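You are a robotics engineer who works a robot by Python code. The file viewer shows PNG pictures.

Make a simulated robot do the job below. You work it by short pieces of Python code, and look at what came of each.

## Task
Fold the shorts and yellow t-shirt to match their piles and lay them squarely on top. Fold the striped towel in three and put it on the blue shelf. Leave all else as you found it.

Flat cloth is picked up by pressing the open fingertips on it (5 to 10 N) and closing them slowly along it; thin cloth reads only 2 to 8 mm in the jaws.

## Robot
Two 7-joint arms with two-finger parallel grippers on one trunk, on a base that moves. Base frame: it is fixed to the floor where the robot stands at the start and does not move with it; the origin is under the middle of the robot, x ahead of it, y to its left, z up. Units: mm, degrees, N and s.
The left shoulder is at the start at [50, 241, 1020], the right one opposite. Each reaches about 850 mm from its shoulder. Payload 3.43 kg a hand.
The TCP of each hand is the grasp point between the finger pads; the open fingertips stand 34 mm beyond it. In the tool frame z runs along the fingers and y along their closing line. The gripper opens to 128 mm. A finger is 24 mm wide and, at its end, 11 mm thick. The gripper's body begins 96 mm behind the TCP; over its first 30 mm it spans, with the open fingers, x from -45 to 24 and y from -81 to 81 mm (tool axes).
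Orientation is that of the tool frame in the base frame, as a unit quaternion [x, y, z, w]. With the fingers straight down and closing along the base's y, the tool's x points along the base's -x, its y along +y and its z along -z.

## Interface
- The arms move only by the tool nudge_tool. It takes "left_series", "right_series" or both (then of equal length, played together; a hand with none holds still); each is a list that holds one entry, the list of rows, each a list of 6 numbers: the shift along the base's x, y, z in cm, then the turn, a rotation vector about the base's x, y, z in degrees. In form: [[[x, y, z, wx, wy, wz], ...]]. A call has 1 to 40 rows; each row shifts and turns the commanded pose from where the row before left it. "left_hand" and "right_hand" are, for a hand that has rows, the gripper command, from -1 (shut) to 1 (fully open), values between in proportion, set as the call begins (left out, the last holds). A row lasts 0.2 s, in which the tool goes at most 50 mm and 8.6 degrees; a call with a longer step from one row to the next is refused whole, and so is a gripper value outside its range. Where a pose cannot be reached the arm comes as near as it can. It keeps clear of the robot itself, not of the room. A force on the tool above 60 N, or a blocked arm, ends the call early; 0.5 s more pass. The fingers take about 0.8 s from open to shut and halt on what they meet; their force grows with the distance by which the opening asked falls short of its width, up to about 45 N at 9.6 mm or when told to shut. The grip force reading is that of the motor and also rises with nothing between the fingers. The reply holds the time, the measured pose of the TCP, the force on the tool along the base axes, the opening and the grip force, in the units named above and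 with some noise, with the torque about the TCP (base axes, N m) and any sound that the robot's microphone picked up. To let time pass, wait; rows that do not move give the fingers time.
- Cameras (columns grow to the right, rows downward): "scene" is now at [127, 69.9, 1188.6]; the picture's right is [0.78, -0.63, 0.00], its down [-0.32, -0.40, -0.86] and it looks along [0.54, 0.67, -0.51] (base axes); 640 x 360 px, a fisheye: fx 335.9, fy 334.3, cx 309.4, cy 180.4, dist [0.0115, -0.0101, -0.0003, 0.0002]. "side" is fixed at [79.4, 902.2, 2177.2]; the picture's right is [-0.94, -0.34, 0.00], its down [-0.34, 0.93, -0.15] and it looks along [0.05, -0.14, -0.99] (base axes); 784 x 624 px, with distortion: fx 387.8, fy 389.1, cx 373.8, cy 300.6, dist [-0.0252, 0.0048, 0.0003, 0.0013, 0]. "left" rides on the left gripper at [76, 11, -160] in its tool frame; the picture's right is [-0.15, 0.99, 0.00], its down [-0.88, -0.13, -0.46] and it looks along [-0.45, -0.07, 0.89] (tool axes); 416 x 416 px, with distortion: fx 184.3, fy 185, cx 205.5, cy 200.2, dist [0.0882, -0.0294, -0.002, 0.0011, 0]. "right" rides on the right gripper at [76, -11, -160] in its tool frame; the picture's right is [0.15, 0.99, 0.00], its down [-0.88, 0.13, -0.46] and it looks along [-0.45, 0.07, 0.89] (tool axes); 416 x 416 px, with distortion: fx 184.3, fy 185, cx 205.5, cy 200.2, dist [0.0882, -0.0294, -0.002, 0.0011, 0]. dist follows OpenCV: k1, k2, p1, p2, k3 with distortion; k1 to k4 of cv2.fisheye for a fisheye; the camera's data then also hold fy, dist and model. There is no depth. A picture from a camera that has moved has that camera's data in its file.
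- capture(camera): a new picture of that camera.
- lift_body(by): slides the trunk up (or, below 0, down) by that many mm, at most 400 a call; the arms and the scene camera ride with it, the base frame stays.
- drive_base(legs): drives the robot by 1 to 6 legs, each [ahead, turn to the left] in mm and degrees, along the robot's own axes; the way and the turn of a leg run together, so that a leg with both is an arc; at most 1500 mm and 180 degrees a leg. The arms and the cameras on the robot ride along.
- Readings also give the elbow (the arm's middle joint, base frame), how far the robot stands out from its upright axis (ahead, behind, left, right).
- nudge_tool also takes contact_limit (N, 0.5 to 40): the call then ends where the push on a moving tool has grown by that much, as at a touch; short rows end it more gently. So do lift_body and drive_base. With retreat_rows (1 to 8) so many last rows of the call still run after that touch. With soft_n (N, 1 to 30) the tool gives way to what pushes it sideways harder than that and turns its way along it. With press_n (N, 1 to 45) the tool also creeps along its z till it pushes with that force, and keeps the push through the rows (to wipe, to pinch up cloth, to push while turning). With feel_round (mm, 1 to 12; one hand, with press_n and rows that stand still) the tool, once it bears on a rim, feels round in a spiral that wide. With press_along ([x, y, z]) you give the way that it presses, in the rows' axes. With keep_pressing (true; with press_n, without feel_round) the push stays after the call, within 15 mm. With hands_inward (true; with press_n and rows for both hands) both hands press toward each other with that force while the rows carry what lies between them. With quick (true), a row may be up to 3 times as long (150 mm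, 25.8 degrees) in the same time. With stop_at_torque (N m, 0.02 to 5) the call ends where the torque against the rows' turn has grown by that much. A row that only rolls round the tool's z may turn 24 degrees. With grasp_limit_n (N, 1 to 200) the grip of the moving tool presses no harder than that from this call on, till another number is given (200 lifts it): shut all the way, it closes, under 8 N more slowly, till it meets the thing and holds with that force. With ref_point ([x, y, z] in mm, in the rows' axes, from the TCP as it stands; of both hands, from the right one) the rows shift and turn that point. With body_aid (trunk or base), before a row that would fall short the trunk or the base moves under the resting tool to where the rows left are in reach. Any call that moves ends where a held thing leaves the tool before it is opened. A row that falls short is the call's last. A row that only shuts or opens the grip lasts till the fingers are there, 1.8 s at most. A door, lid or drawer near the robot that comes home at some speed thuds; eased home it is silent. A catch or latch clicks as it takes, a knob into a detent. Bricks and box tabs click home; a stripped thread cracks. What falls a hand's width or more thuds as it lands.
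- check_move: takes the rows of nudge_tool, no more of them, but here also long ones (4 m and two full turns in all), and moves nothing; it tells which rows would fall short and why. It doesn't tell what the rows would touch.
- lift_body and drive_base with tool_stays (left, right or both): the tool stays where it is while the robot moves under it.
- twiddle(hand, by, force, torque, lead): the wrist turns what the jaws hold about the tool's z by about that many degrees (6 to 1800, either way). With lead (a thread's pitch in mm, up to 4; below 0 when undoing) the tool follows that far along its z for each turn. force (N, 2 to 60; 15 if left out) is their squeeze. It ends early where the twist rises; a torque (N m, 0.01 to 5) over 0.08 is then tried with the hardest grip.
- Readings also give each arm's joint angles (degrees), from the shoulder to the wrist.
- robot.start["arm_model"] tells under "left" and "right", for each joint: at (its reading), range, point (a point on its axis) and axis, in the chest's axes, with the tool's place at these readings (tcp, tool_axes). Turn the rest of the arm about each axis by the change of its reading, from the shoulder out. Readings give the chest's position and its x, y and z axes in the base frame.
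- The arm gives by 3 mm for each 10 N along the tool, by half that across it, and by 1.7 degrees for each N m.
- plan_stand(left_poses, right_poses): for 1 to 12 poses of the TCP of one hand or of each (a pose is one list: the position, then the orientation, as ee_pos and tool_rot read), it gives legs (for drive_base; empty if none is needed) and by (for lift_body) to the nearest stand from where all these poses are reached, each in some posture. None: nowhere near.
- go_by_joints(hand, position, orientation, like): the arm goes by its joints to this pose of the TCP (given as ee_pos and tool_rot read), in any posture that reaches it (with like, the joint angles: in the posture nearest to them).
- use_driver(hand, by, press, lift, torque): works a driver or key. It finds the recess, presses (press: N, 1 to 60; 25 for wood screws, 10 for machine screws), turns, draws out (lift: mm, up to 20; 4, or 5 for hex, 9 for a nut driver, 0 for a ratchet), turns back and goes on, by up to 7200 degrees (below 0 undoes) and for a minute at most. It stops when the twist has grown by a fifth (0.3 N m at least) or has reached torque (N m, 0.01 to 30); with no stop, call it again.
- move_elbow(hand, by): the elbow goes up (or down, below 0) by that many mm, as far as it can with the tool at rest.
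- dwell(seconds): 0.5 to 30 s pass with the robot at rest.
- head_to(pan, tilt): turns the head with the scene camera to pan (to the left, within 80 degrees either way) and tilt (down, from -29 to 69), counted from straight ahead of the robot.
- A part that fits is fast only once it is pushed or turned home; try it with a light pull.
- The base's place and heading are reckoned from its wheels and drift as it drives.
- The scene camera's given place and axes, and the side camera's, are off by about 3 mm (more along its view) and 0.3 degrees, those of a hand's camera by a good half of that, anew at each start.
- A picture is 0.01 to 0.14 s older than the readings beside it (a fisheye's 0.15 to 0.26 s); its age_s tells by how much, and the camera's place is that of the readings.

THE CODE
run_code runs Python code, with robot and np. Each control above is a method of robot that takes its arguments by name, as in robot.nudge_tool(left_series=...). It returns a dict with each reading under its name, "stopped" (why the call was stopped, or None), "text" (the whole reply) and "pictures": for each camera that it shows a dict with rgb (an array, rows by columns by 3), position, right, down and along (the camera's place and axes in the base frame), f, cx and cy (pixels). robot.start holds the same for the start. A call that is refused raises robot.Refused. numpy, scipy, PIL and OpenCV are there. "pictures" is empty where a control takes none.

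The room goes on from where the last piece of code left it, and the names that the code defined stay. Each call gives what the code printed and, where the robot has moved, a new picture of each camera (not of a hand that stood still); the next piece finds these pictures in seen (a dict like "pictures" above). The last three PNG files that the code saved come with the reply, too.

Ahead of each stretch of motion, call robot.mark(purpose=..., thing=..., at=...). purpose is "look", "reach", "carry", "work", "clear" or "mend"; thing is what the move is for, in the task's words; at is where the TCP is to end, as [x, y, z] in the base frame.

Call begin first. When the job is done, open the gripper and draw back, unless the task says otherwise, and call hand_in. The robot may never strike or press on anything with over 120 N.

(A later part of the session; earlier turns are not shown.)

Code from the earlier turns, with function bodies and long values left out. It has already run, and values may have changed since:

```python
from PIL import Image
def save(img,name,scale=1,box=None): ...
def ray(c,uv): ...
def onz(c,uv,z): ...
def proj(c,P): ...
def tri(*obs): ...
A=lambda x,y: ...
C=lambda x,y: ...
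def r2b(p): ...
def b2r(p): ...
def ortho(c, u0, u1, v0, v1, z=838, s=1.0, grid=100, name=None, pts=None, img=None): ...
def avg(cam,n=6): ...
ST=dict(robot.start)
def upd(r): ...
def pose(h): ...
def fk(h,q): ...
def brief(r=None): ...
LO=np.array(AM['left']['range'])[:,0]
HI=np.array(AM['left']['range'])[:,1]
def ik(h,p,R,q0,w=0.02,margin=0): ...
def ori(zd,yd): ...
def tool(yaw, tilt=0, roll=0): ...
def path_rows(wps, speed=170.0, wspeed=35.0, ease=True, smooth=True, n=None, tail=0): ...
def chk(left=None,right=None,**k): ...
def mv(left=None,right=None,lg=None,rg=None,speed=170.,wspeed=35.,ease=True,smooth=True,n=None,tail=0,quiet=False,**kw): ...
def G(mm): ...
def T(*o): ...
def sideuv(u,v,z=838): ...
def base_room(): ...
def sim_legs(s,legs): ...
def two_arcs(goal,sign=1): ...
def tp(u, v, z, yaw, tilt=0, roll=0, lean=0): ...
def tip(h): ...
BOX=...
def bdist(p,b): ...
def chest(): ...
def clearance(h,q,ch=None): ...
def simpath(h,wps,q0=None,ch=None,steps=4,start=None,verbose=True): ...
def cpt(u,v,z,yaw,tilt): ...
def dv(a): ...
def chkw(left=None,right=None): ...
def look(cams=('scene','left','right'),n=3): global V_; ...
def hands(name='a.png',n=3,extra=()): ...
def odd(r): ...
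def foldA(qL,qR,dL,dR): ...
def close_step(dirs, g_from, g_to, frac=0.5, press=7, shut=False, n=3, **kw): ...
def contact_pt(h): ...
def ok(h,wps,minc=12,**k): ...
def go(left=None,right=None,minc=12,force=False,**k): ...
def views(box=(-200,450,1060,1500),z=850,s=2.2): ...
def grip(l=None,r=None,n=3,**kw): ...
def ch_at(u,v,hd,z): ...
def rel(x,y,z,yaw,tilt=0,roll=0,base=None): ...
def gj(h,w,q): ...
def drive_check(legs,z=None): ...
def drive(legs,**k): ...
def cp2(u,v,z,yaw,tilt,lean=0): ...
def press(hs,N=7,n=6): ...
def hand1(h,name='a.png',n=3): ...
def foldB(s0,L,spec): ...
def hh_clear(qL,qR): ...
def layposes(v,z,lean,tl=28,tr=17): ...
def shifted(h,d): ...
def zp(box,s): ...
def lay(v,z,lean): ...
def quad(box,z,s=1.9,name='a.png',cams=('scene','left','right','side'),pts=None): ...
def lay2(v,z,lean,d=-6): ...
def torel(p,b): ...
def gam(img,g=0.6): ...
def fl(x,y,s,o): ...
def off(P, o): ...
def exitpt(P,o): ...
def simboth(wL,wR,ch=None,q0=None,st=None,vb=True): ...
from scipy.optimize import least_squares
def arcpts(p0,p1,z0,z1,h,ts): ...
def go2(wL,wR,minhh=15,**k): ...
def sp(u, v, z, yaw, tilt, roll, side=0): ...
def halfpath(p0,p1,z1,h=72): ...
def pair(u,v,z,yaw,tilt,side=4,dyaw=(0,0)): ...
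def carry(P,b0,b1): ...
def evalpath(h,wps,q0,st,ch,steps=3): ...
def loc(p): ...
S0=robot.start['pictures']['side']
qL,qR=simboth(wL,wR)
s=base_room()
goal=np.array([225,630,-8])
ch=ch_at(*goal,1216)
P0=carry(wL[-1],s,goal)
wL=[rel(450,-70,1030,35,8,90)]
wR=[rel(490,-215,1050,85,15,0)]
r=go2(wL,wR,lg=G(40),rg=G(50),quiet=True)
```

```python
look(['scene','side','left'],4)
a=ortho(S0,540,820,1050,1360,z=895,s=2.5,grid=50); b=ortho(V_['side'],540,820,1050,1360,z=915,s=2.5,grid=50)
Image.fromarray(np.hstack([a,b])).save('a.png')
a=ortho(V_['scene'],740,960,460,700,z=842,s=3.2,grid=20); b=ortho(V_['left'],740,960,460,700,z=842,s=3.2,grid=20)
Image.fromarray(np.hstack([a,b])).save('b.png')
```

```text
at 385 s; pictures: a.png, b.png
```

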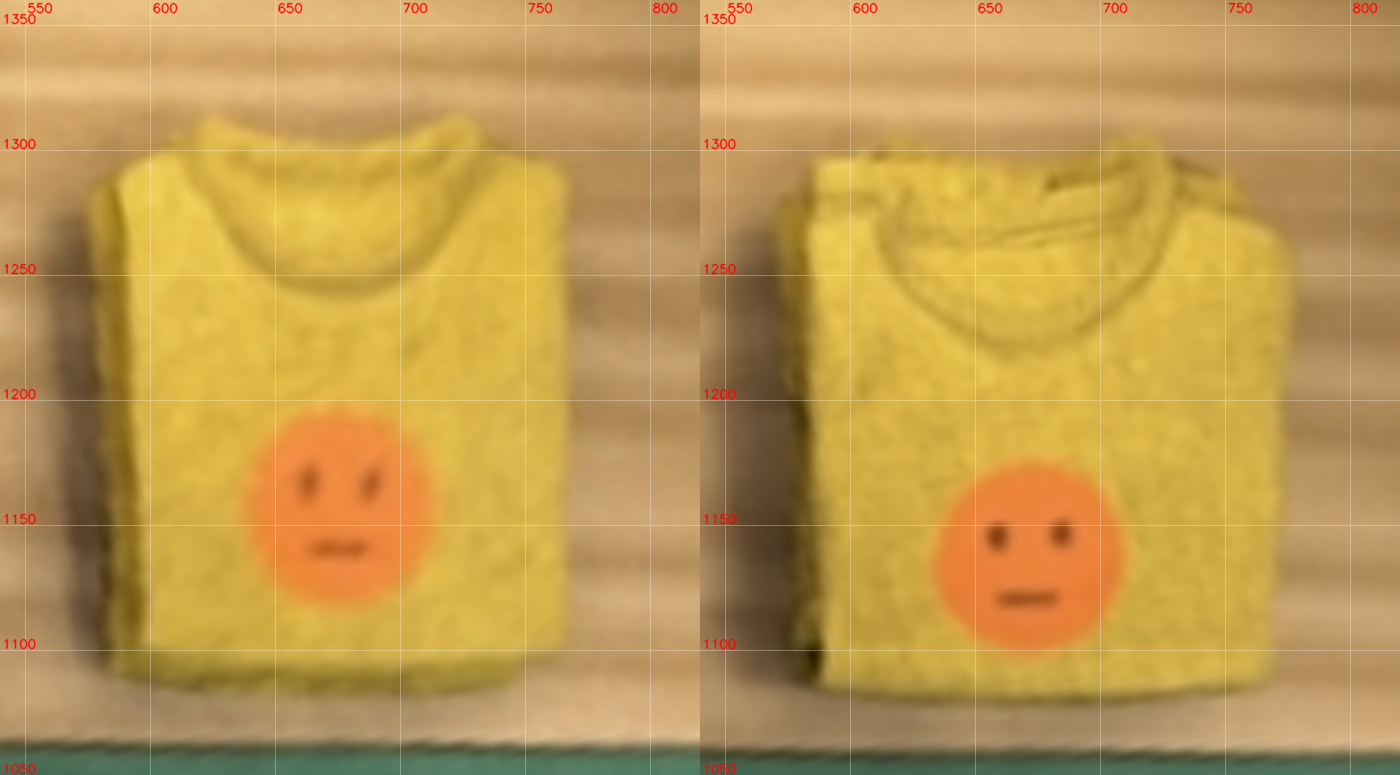

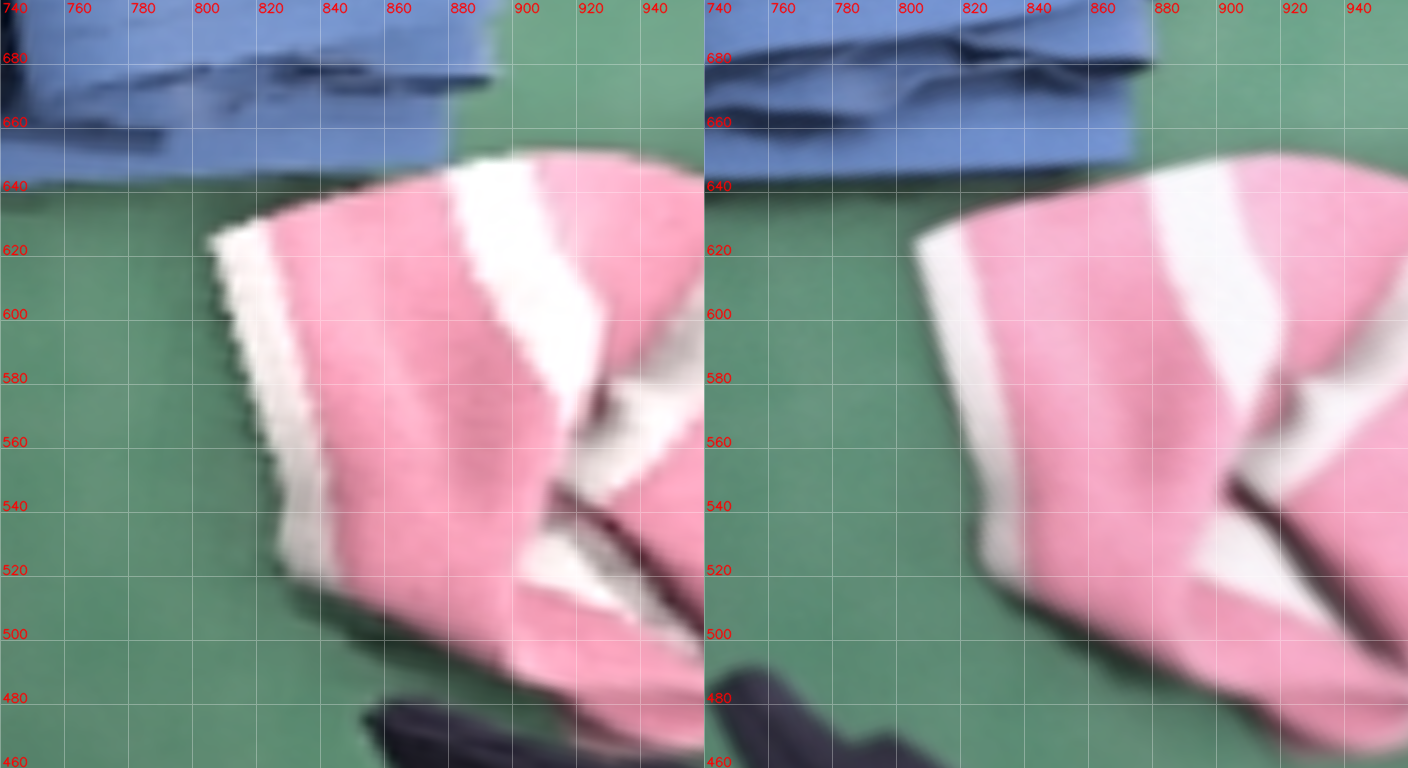

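```python
P=tp(826,609,868,15,4,90)
robot.mark(purpose='reach',thing='striped towel',at=tp(826,609,842,15,4,90)[0].tolist())
r=go2([tp(800,580,965,17,5,90),P],None)
look(['left','scene'],3)
save(V_['left']['rgb'],'a.png',4,(95,60,325,270))
ortho(V_['left'],760,920,540,680,z=842,s=6,grid=20,name='b.png')
```

```text
hh 158.0
left sim: err 0.0 clear (149, 'green', 'body') q [ 82   4 -90  49  81 -83 -23]
every row is in reach
left room [824.1 608.  901.8] tip [826.3 608.7 867.9] z [ 0.07  0.02 -1.  ] y [0.96 0.26 0.07] F [0.7, 0.6, 1.7] gap 40.3 gf 0.0 
    q [81.3, 4.2, -88.7, 48.8, 79.3, -83.4, -23.1] elb [ 608.  824. 1167.]
right room [ 682.9  343.7 1082.7] tip [ 684.8  352.4 1049.9] z [ 0.06  0.25 -0.97] y [-0.98  0.21 -0.  ] F [-1.5, -0.7, 1.6] gap 49.7 gf 0.0 
    q [93.3, 51.0, -77.1, 93.8, 103.1, -93.7, -39.8] elb [ 426.  128. 1230.]
base room [224.8 623.8] hd -6.7 chest z 1213.7 out [660.0, 280.0, 310.0, 540.0] stopped None t 388.1
at 388 s; pictures: scene, left, side, a.png, b.png
```

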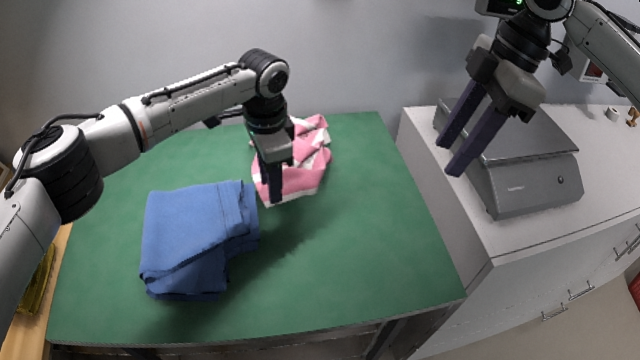

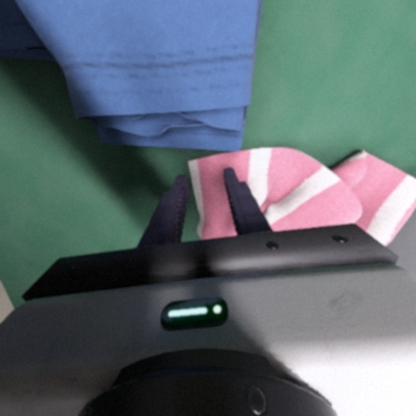

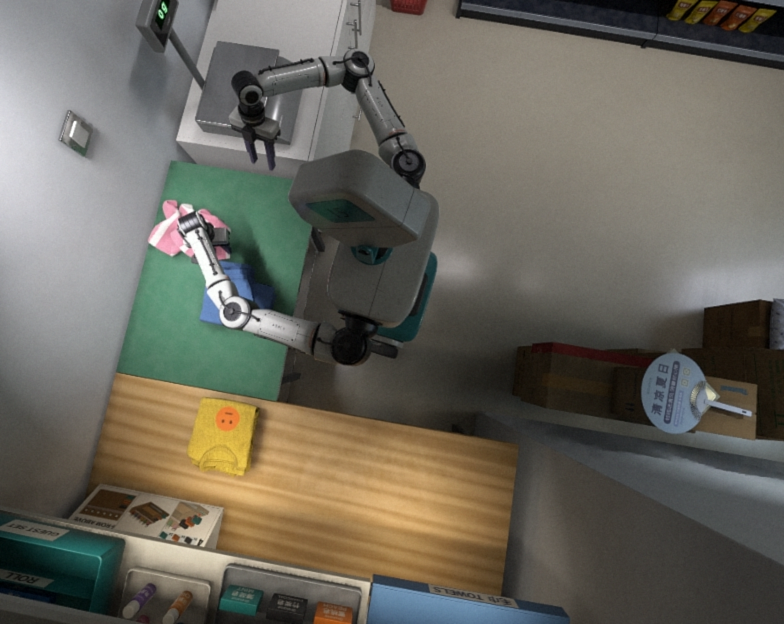

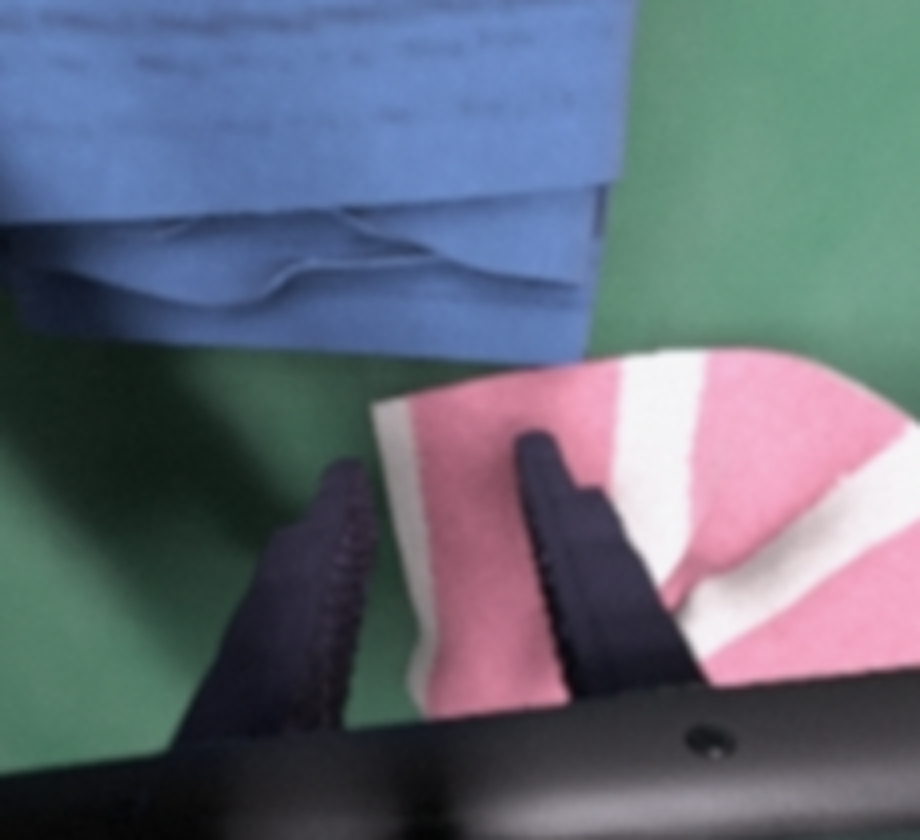

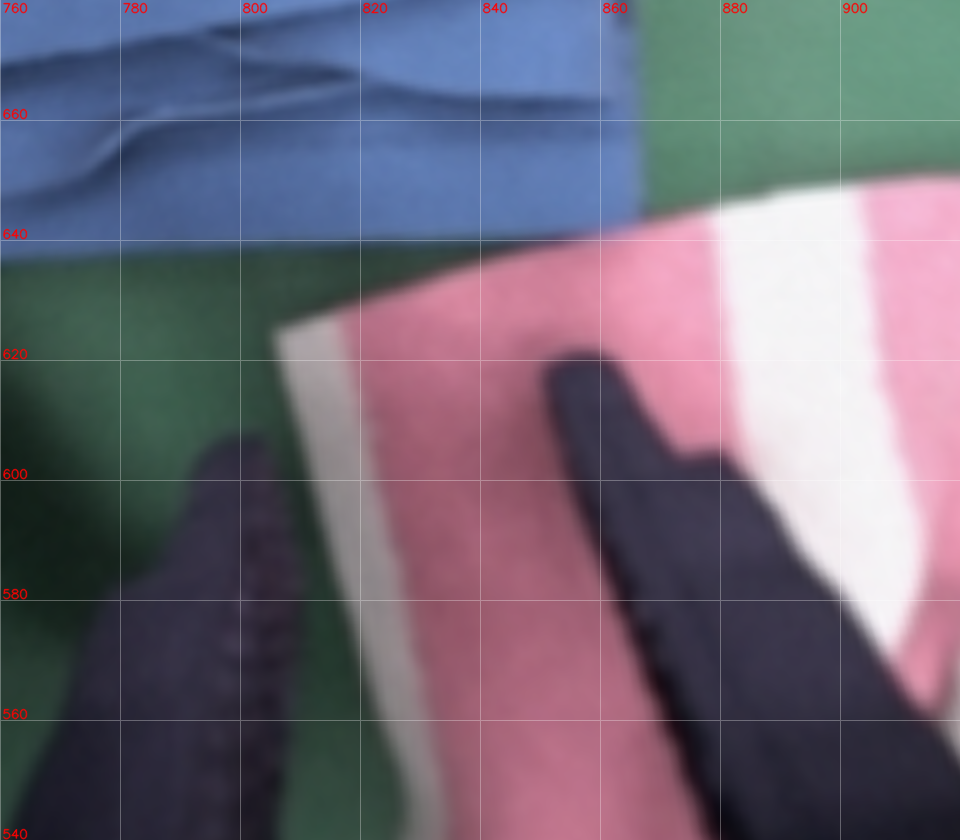

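```python
r=mv(tp(826,609,845,15,4,90),None,speed=50,quiet=True)
r=press(['left'],7,5); print(tip('left').round(1),ST['left_force'] if 'left_force' in ST else '')
r=close_step({'left':15},40,26); r=close_step({'left':15},26,13); r=close_step({'left':15},13,3,shut=True,n=6,grasp_limit_n=35)
brief()
look(['left'],3)
save(V_['left']['rgb'],'a.png',4,(95,60,325,270))
```

```text
[825.6 609.4 842.3] 
left room [839.8 612.2 877.3] tip [842.2 612.7 843.4] z [ 0.07  0.02 -1.  ] y [0.96 0.26 0.07] F [-2.5, -1.3, 6.3] gap 5.0 gf 39.9 
    q [78.8, 1.0, -88.1, 39.5, 78.1, -80.5, -28.6] elb [ 603.  808. 1154.]
right room [ 682.3  343.8 1083. ] tip [ 684.2  352.4 1050.2] z [ 0.06  0.25 -0.97] y [-0.98  0.21 -0.  ] F [-2.5, 0.7, 1.4] gap 49.7 gf 0.0 
    q [93.3, 51.0, -77.1, 93.8, 103.1, -93.7, -39.8] elb [ 426.  128. 1230.]
base room [224.9 623.8] hd -6.7 chest z 1213.6 out [680.0, 280.0, 290.0, 540.0] stopped None t 393.9
at 394 s; pictures: scene, left, side, a.png
```

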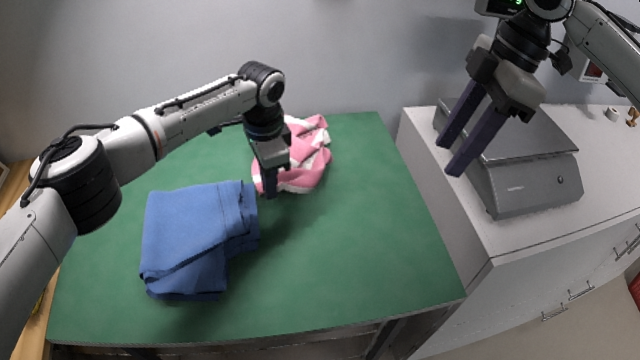

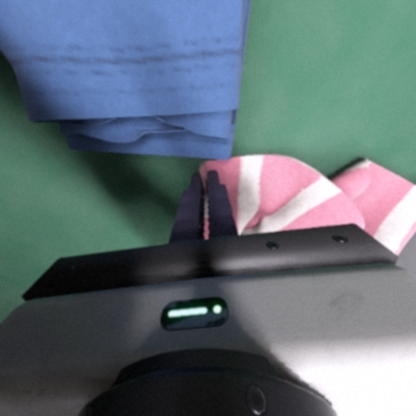

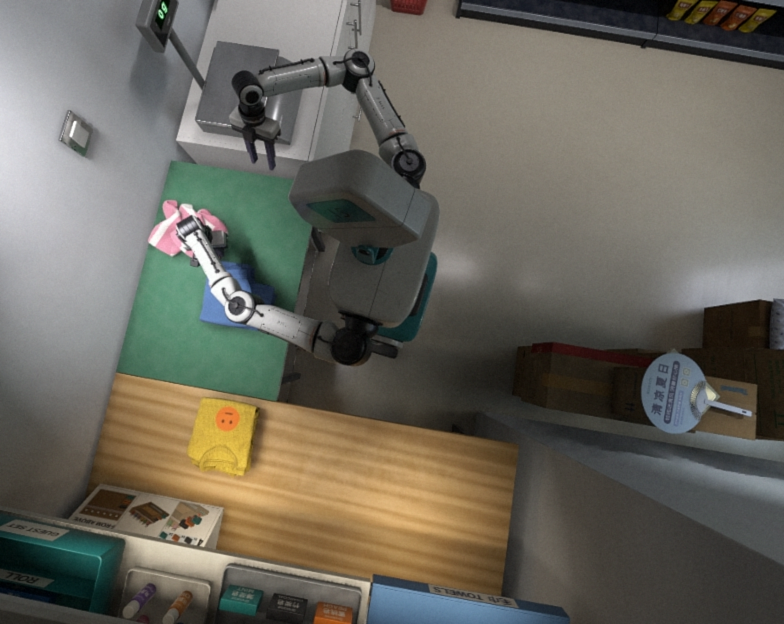

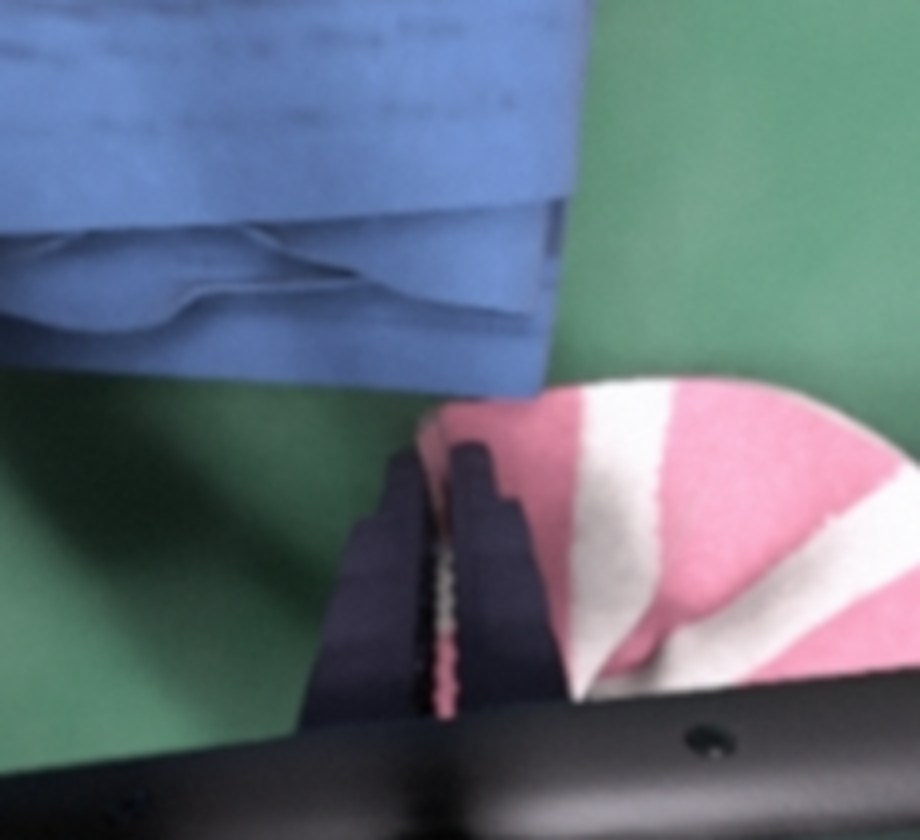

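```python
wL=[tp(845,590,920,12,6,90),tp(835,545,1100,-5,28,90),tp(790,520,1300,-20,50,90),tp(720,530,1450,-30,62,90)]
wR=[pose('right'),rel(470,-255,1050,85,25,0),rel(455,-280,1055,80,40,0),rel(440,-300,1060,75,55,0)]
qL,qR=simboth(wL,wR); chkw(wL,wR)
```

```text
left q [ 86  -1 -86  41  79 -87 -29] err 0.0 elb [ 606.  798. 1193.] (137, 'green', 'body')
right q [ 93  51 -77  94 103 -94 -40] err 0.0 elb [ 425.  128. 1230.] (171, 'scale', 'body')
   hh 182.0 dist 321
left q [102   5 -84  70  73 -89 -24] err 0.0 elb [ 604.  832. 1281.] (212, 'rwall', 'body')
right q [ 89  63 -74  96 110 -89 -50] err 0.0 elb [ 370.   95. 1216.] (158, 'scale', 'body')
   hh 217.0 dist 285
left q [117  11 -75  86  71 -89 -29] err 0.0 elb [ 576.  868. 1359.] (288, 'rwall', 'body')
right q [ 82  76 -71  97 123 -80 -59] err 0.0 elb [ 303.   75. 1206.] (133, 'scale', 'cam')
   hh 315.0 dist 349
left q [128  16 -64  87  76 -89 -37] err 0.0 elb [ 541.  897. 1408.] (374, 'bench', 'upper')
right q [ 74  87 -73  97 141 -70 -74] err 0.0 elb [ 245.   69. 1209.] (95, 'scale', 'cam')
   hh 438.0 dist 462
every row is in reach
at 394 s; pictures: scene, side
```

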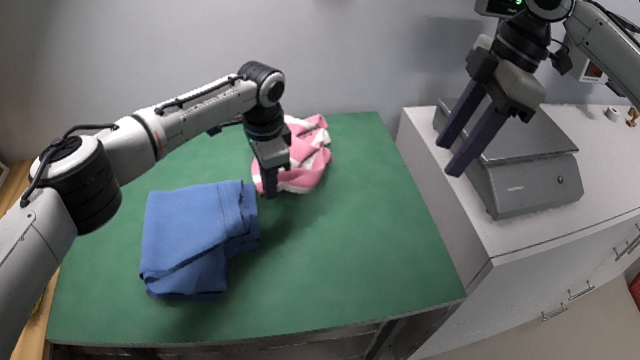

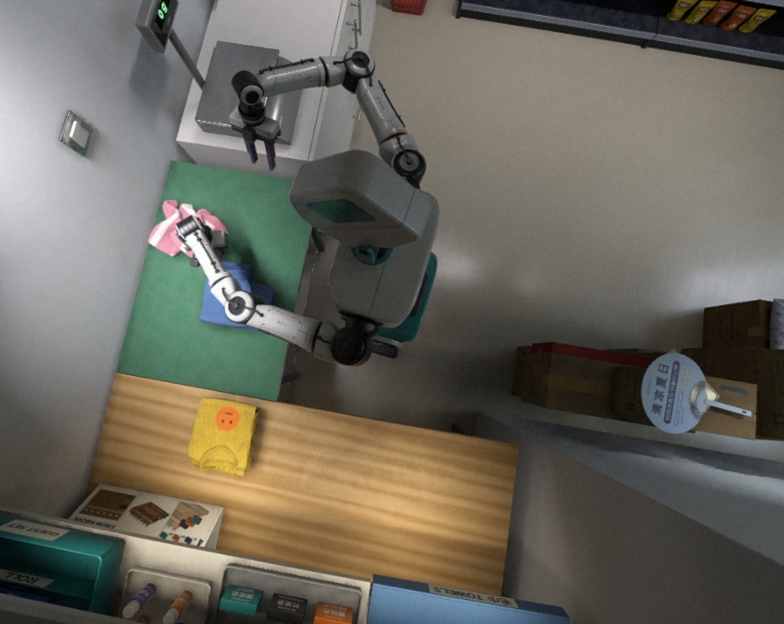

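```python
robot.mark(purpose='carry',thing='striped towel',at=wL[-1][0].tolist())
r=go2(wL,None,speed=150,tail=2)
upd(robot.head_to(pan=-5,tilt=20))
look(['scene','left','right','side'],3)
save(V_['scene']['rgb'],'a.png',2.4)
save(V_['side']['rgb'],'b.png',4,(90,130,330,330))
```

```text
hh 152.0
left sim: err 0.0 clear (161, 'green', 'body') q [128  16 -64  87  76 -89 -37]
every row is in reach
left off by 3.7 mm 0.2 deg
left room [ 695.   546.1 1462.6] tip [ 721.   531.1 1446.6] z [ 0.77 -0.44 -0.47] y [ 0.41 -0.24  0.88] F [1.1, 1.6, -1.8] gap 4.3 gf 37.3 
    q [128.0, 16.0, -64.3, 88.0, 76.0, -89.1, -36.6] elb [ 543.  899. 1407.]
right room [ 682.8  343.8 1082.5] tip [ 684.7  352.4 1049.7] z [ 0.06  0.25 -0.97] y [-0.98  0.21 -0.  ] F [0.0, -0.4, 1.7] gap 49.7 gf 0.1 
    q [93.3, 51.0, -77.1, 93.8, 103.1, -93.7, -39.8] elb [ 426.  128. 1230.]
base room [224.8 623.8] hd -6.7 chest z 1213.8 out [550.0, 280.0, 380.0, 540.0] stopped None t 399.1
at 402 s; pictures: scene, left, side, a.png, b.png
```

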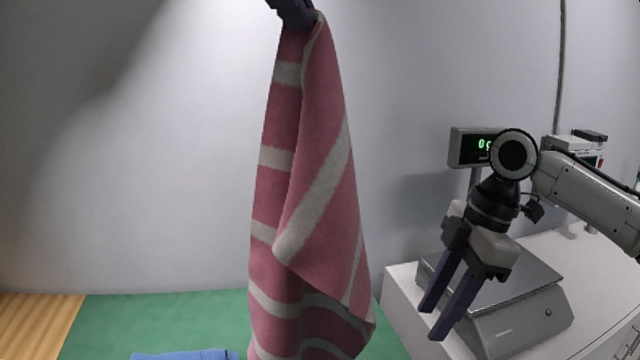

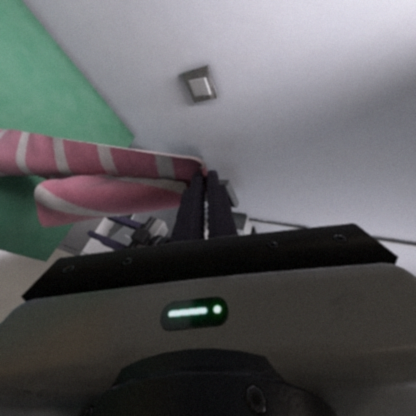

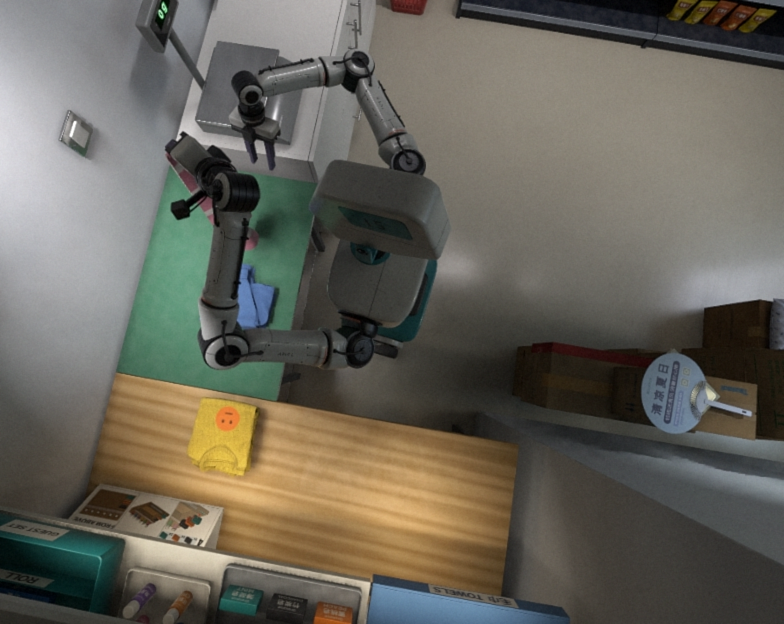

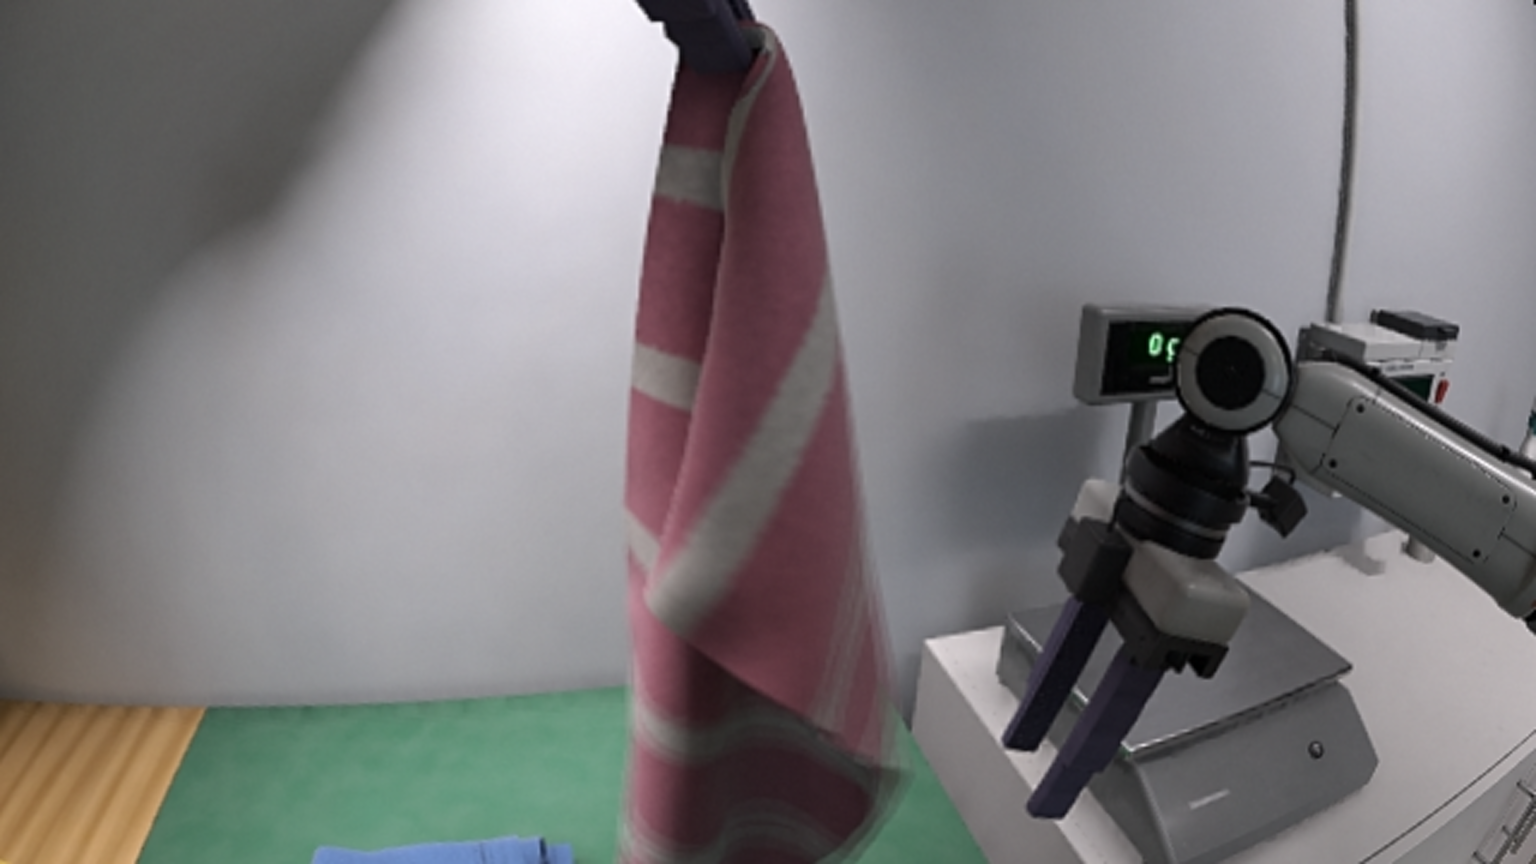

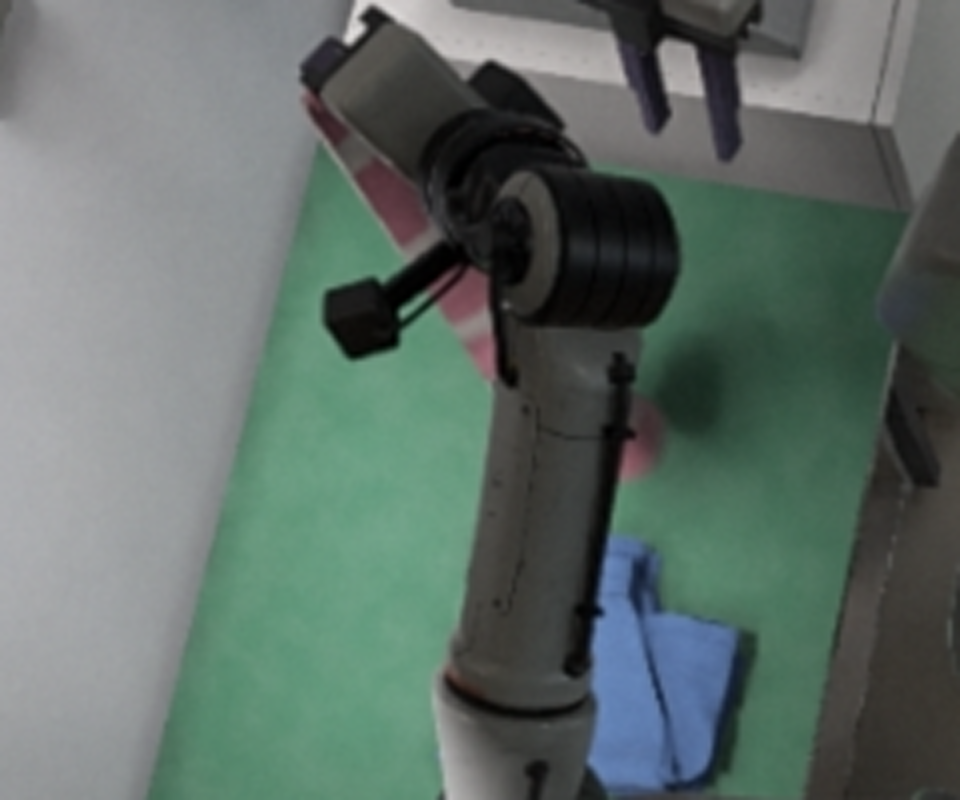

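```python
upd(robot.dwell(seconds=3))
look(['scene','left','right','side'],2)
save(gam(V_['scene']['rgb'],0.7),'a.png',3.4,(200,0,440,360))
save(gam(V_['left']['rgb'],0.6),'b.png',6,(0,110,240,270))
save(gam(V_['right']['rgb'],0.7),'c.png',2.5)
```

```text
at 409 s; pictures: scene, side, a.png, b.png, c.png
```

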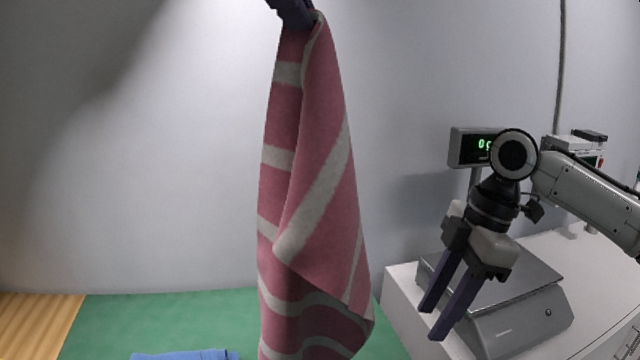

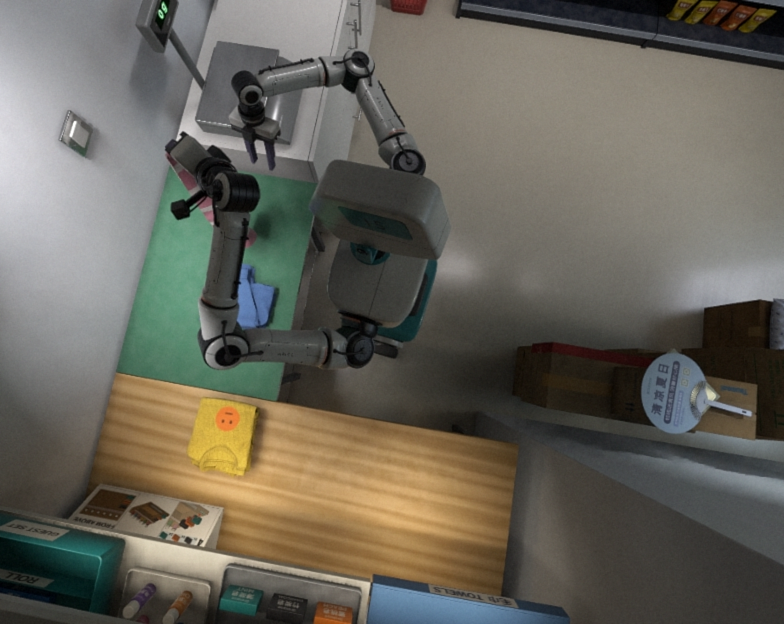

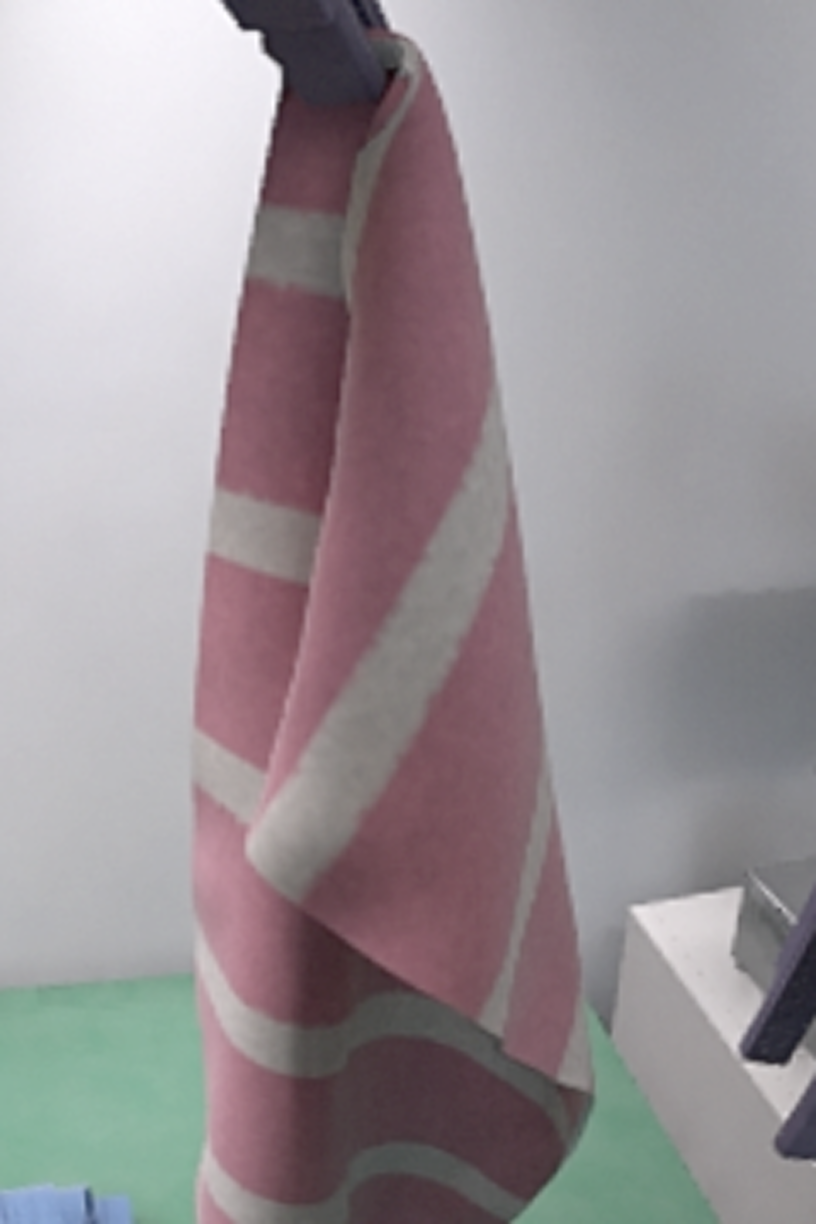

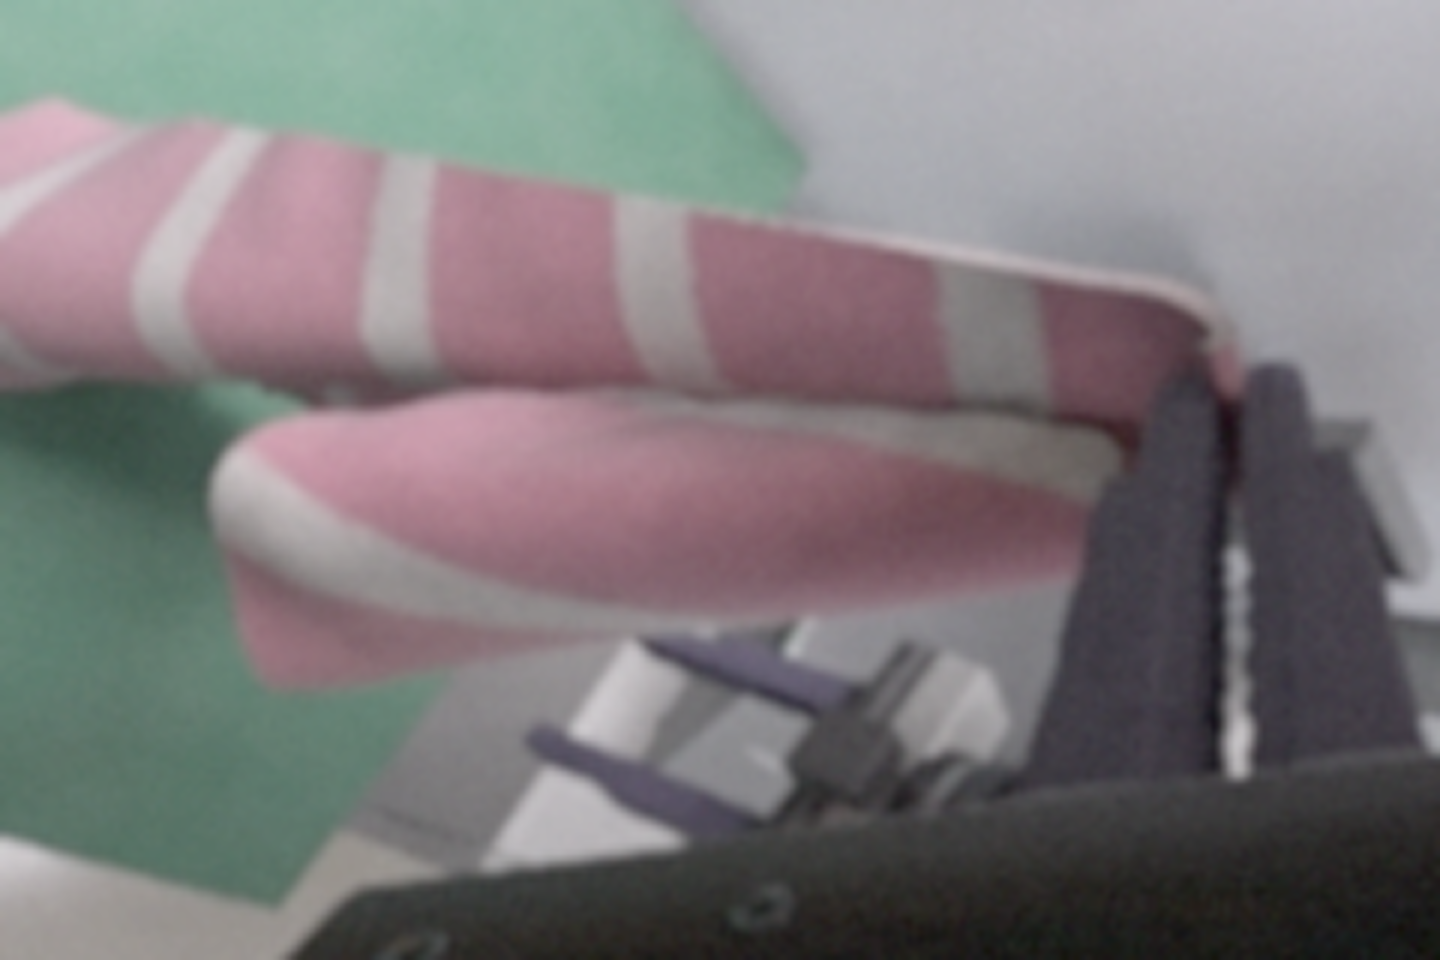

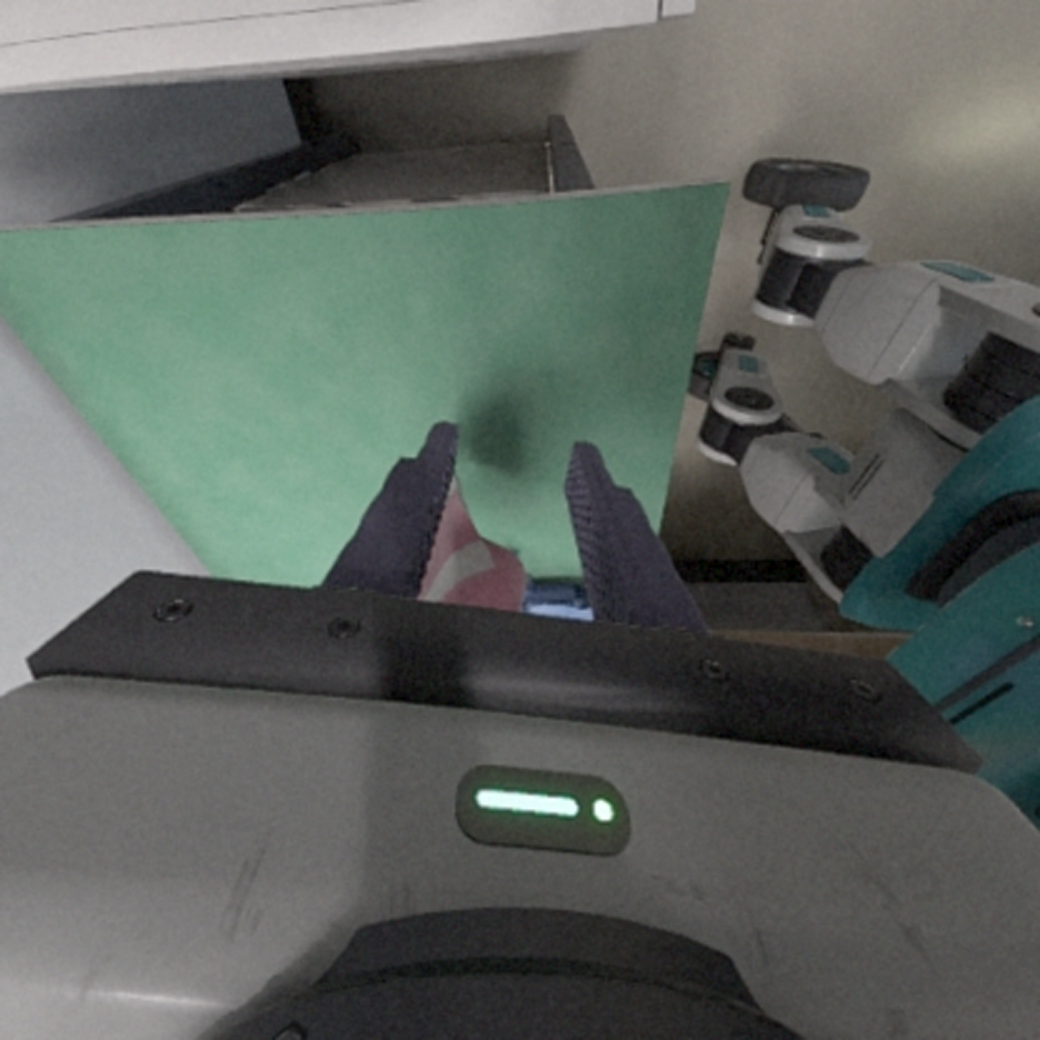

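```python
sc=lambda x,y:(200+x/3.4,y/3.4)
lf=lambda x,y:(x/6,110+y/6)
print('stripe1 lobe',T((V_['scene'],sc(272,878)),(V_['left'],lf(218,520))))
for a,b in [((255,240),(985,275)),((212,520),(650,205)),((197,755),(410,158)),((200,950),(250,130))]:
    print(T((V_['scene'],sc(*a)),(V_['left'],lf(*b))))
for yaw,roll in[(-60,150),(-80,170),(-80,180),(-95,180)]:
    print(yaw,roll); simpath('left',[tp(720,520,1450,(yaw-30)/2,62,(roll+90)/2),tp(715,510,1450,yaw,62,roll)])
# bench poses with the camera on the far side
ch=ch_at(226,840,93,1214)
q=simpath('left',[tp(720,520,1450,-55,62,135),tp(715,510,1450,-80,62,180)],verbose=False)
st=carry(tp(715,510,1450,-80,62,180),base_room(),[226,840,93])
simpath('left',[tp(60,1200,1200,60,45,180),tp(40,1430,845,90,33,180),tp(200,1430,930,90,33,180),tp(370,1430,850,90,33,180)],q0=q,start=st,ch=ch)
```

```text
stripe1 lobe (array([ 657.,  567., 1221.]), [2.6, 2.6])
(array([ 739.,  558., 1393.]), [1.8, 1.8])
(array([ 747.,  573., 1302.]), [2.0, 2.0])
(array([ 756.,  583., 1212.]), [1.5, 1.5])
(array([ 771.,  586., 1113.]), [2.4, 2.4])
-60 150
left q [123  20 -60  86  84 -81 -82] err 0.0 elb [ 555.  919. 1384.] (374, 'bench', 'upper')
left q [ 117   21  -55   82   93  -77 -130] err 0.0 elb [ 569.  922. 1359.] (374, 'bench', 'upper')
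-80 170
left q [ 119   22  -56   84   90  -78 -105] err 0.0 elb [ 565.  927. 1364.] (374, 'bench', 'upper')
left q [ 104   11  -31   71   90  -90 -172] err 13.9 elb [ 599.  871. 1306.] (352, 'rwall', 'body')
-80 180
left q [ 119   22  -56   84   90  -78 -110] err 0.0 elb [ 565.  928. 1365.] (374, 'bench', 'upper')
left q [ 104   14  -34   80   90  -87 -172] err 44.6 elb [ 599.  886. 1302.] (354, 'rwall', 'body')
-95 180
left q [ 115   22  -53   80   94  -78 -120] err 0.0 elb [ 573.  927. 1351.] (374, 'bench', 'upper')
left q [  98    8  -23   82   90  -94 -172] err 103.6 elb [ 607.  860. 1275.] (343, 'rwall', 'body')
left q [  82   54  -28  142   96 -101 -129] err 0.0 elb [-272. 1055. 1207.] (13, 'lwall', 'elbow')
left q [  51   33  -64   97   33  -75 -126] err 0.0 elb [-185. 1084. 1053.] (14, 'lwall', 'elbow')
left q [  63    9  -66   89   31  -92 -118] err 0.0 elb [ -60. 1154. 1079.] (18, 'shelf', 'cam')
left q [  64  -23  -79   46   28  -74 -111] err 0.0 elb [ 108. 1136. 1098.] (38, 'shelf', 'cam')
at 409 s; pictures: none, as the robot has not moved
```

```python
for P in [tp(700,570,1510,-70,65,160),tp(680,570,1510,-75,65,160),tp(660,560,1510,-80,65,160),tp(680,570,1510,-65,68,175),tp(640,560,1510,-75,68,170)]:
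    simpath('left',[tp(705,545,1490,-50,63,125),P])
wR=[tp(670,350,1070,75,40,0),tp(660,370,1090,72,62,0)]
simpath('right',wR)
```

```text
left q [124  22 -55  82  89 -83 -96] err 0.0 elb [ 548.  931. 1389.] (374, 'bench', 'upper')
left q [ 118   23  -44   71  102  -85 -157] err 0.0 elb [ 564.  938. 1362.] (367, 'goods', 'elbow')
left q [124  22 -55  82  89 -83 -96] err 0.0 elb [ 548.  931. 1389.] (374, 'bench', 'upper')
left q [ 117   23  -41   71  105  -86 -159] err 0.0 elb [ 566.  937. 1358.] (365, 'goods', 'elbow')
left q [124  22 -55  82  89 -83 -96] err 0.0 elb [ 548.  931. 1389.] (374, 'bench', 'upper')
left q [ 116   21  -40   71  108  -87 -161] err 0.0 elb [ 569.  929. 1356.] (366, 'goods', 'elbow')
left q [124  22 -55  82  89 -83 -96] err 0.0 elb [ 548.  931. 1389.] (374, 'bench', 'upper')
left q [ 118   27  -45   82   99  -81 -161] err 0.0 elb [ 560.  957. 1357.] (353, 'goods', 'elbow')
left q [124  22 -55  82  89 -83 -96] err 0.0 elb [ 548.  931. 1389.] (374, 'bench', 'upper')
left q [ 115   25  -40   82  105  -82 -160] err 0.0 elb [ 567.  949. 1349.] (356, 'goods', 'elbow')
right q [ 83  67 -70  97 120 -79 -51] err 0.0 elb [ 349.   87. 1204.] (147, 'scale', 'cam')
right q [ 71  77 -67 102 141 -62 -67] err 0.0 elb [ 295.   74. 1192.] (85, 'scale', 'cam')
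at 409 s; pictures: none, as the robot has not moved
```

```python
wL=[tp(708,545,1490,-50,63,125),tp(690,570,1510,-73,66,160)]
wR=[tp(675,350,1075,75,40,0),tp(660,360,1100,72,62,0)]
robot.mark(purpose='reach',thing='striped towel',at=wR[-1][0].tolist())
r=go2(wL,wR,speed=120,wspeed=30,rg=G(45),tail=12)
look(['scene','left','right','side'],1)
save(gam(V_['scene']['rgb'],0.7),'a.png',3.4,(180,0,460,360))
save(gam(V_['right']['rgb'],0.7),'b.png',3.5,(60,0,360,280))
```

```text
hh 359.0
left sim: err 0.0 clear (363, 'goods', 'elbow') q [ 117   24  -43   72  104  -84 -158]
right sim: err 0.0 clear (95, 'scale', 'cam') q [ 72  77 -67 100 142 -64 -67]
every row is in reach
left room [ 681.1  599.7 1523.8] tip [ 690.3  570.1 1510. ] z [ 0.27 -0.87 -0.41] y [-0.85 -0.41  0.32] F [1.6, 0.7, -0.9] gap 4.3 gf 36.5 
    q [116.8, 23.9, -42.9, 71.9, 104.4, -84.3, -157.9] elb [ 565.  941. 1357.]
right room [ 650.9  331.7 1116.2] tip [ 660.1  360.3 1100.1] z [ 0.27  0.84 -0.47] y [-0.95  0.31  0.  ] F [-3.3, 2.4, 0.4] gap 44.6 gf 0.0 
    q [69.2, 76.7, -63.0, 100.2, 140.8, -65.4, -65.9] elb [ 296.   74. 1190.]
base room [224.8 623.8] hd -6.7 chest z 1213.2 out [510.0, 280.0, 430.0, 600.0] stopped None t 415.2
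at 416 s; pictures: scene, right, left, side, a.png, b.png
```

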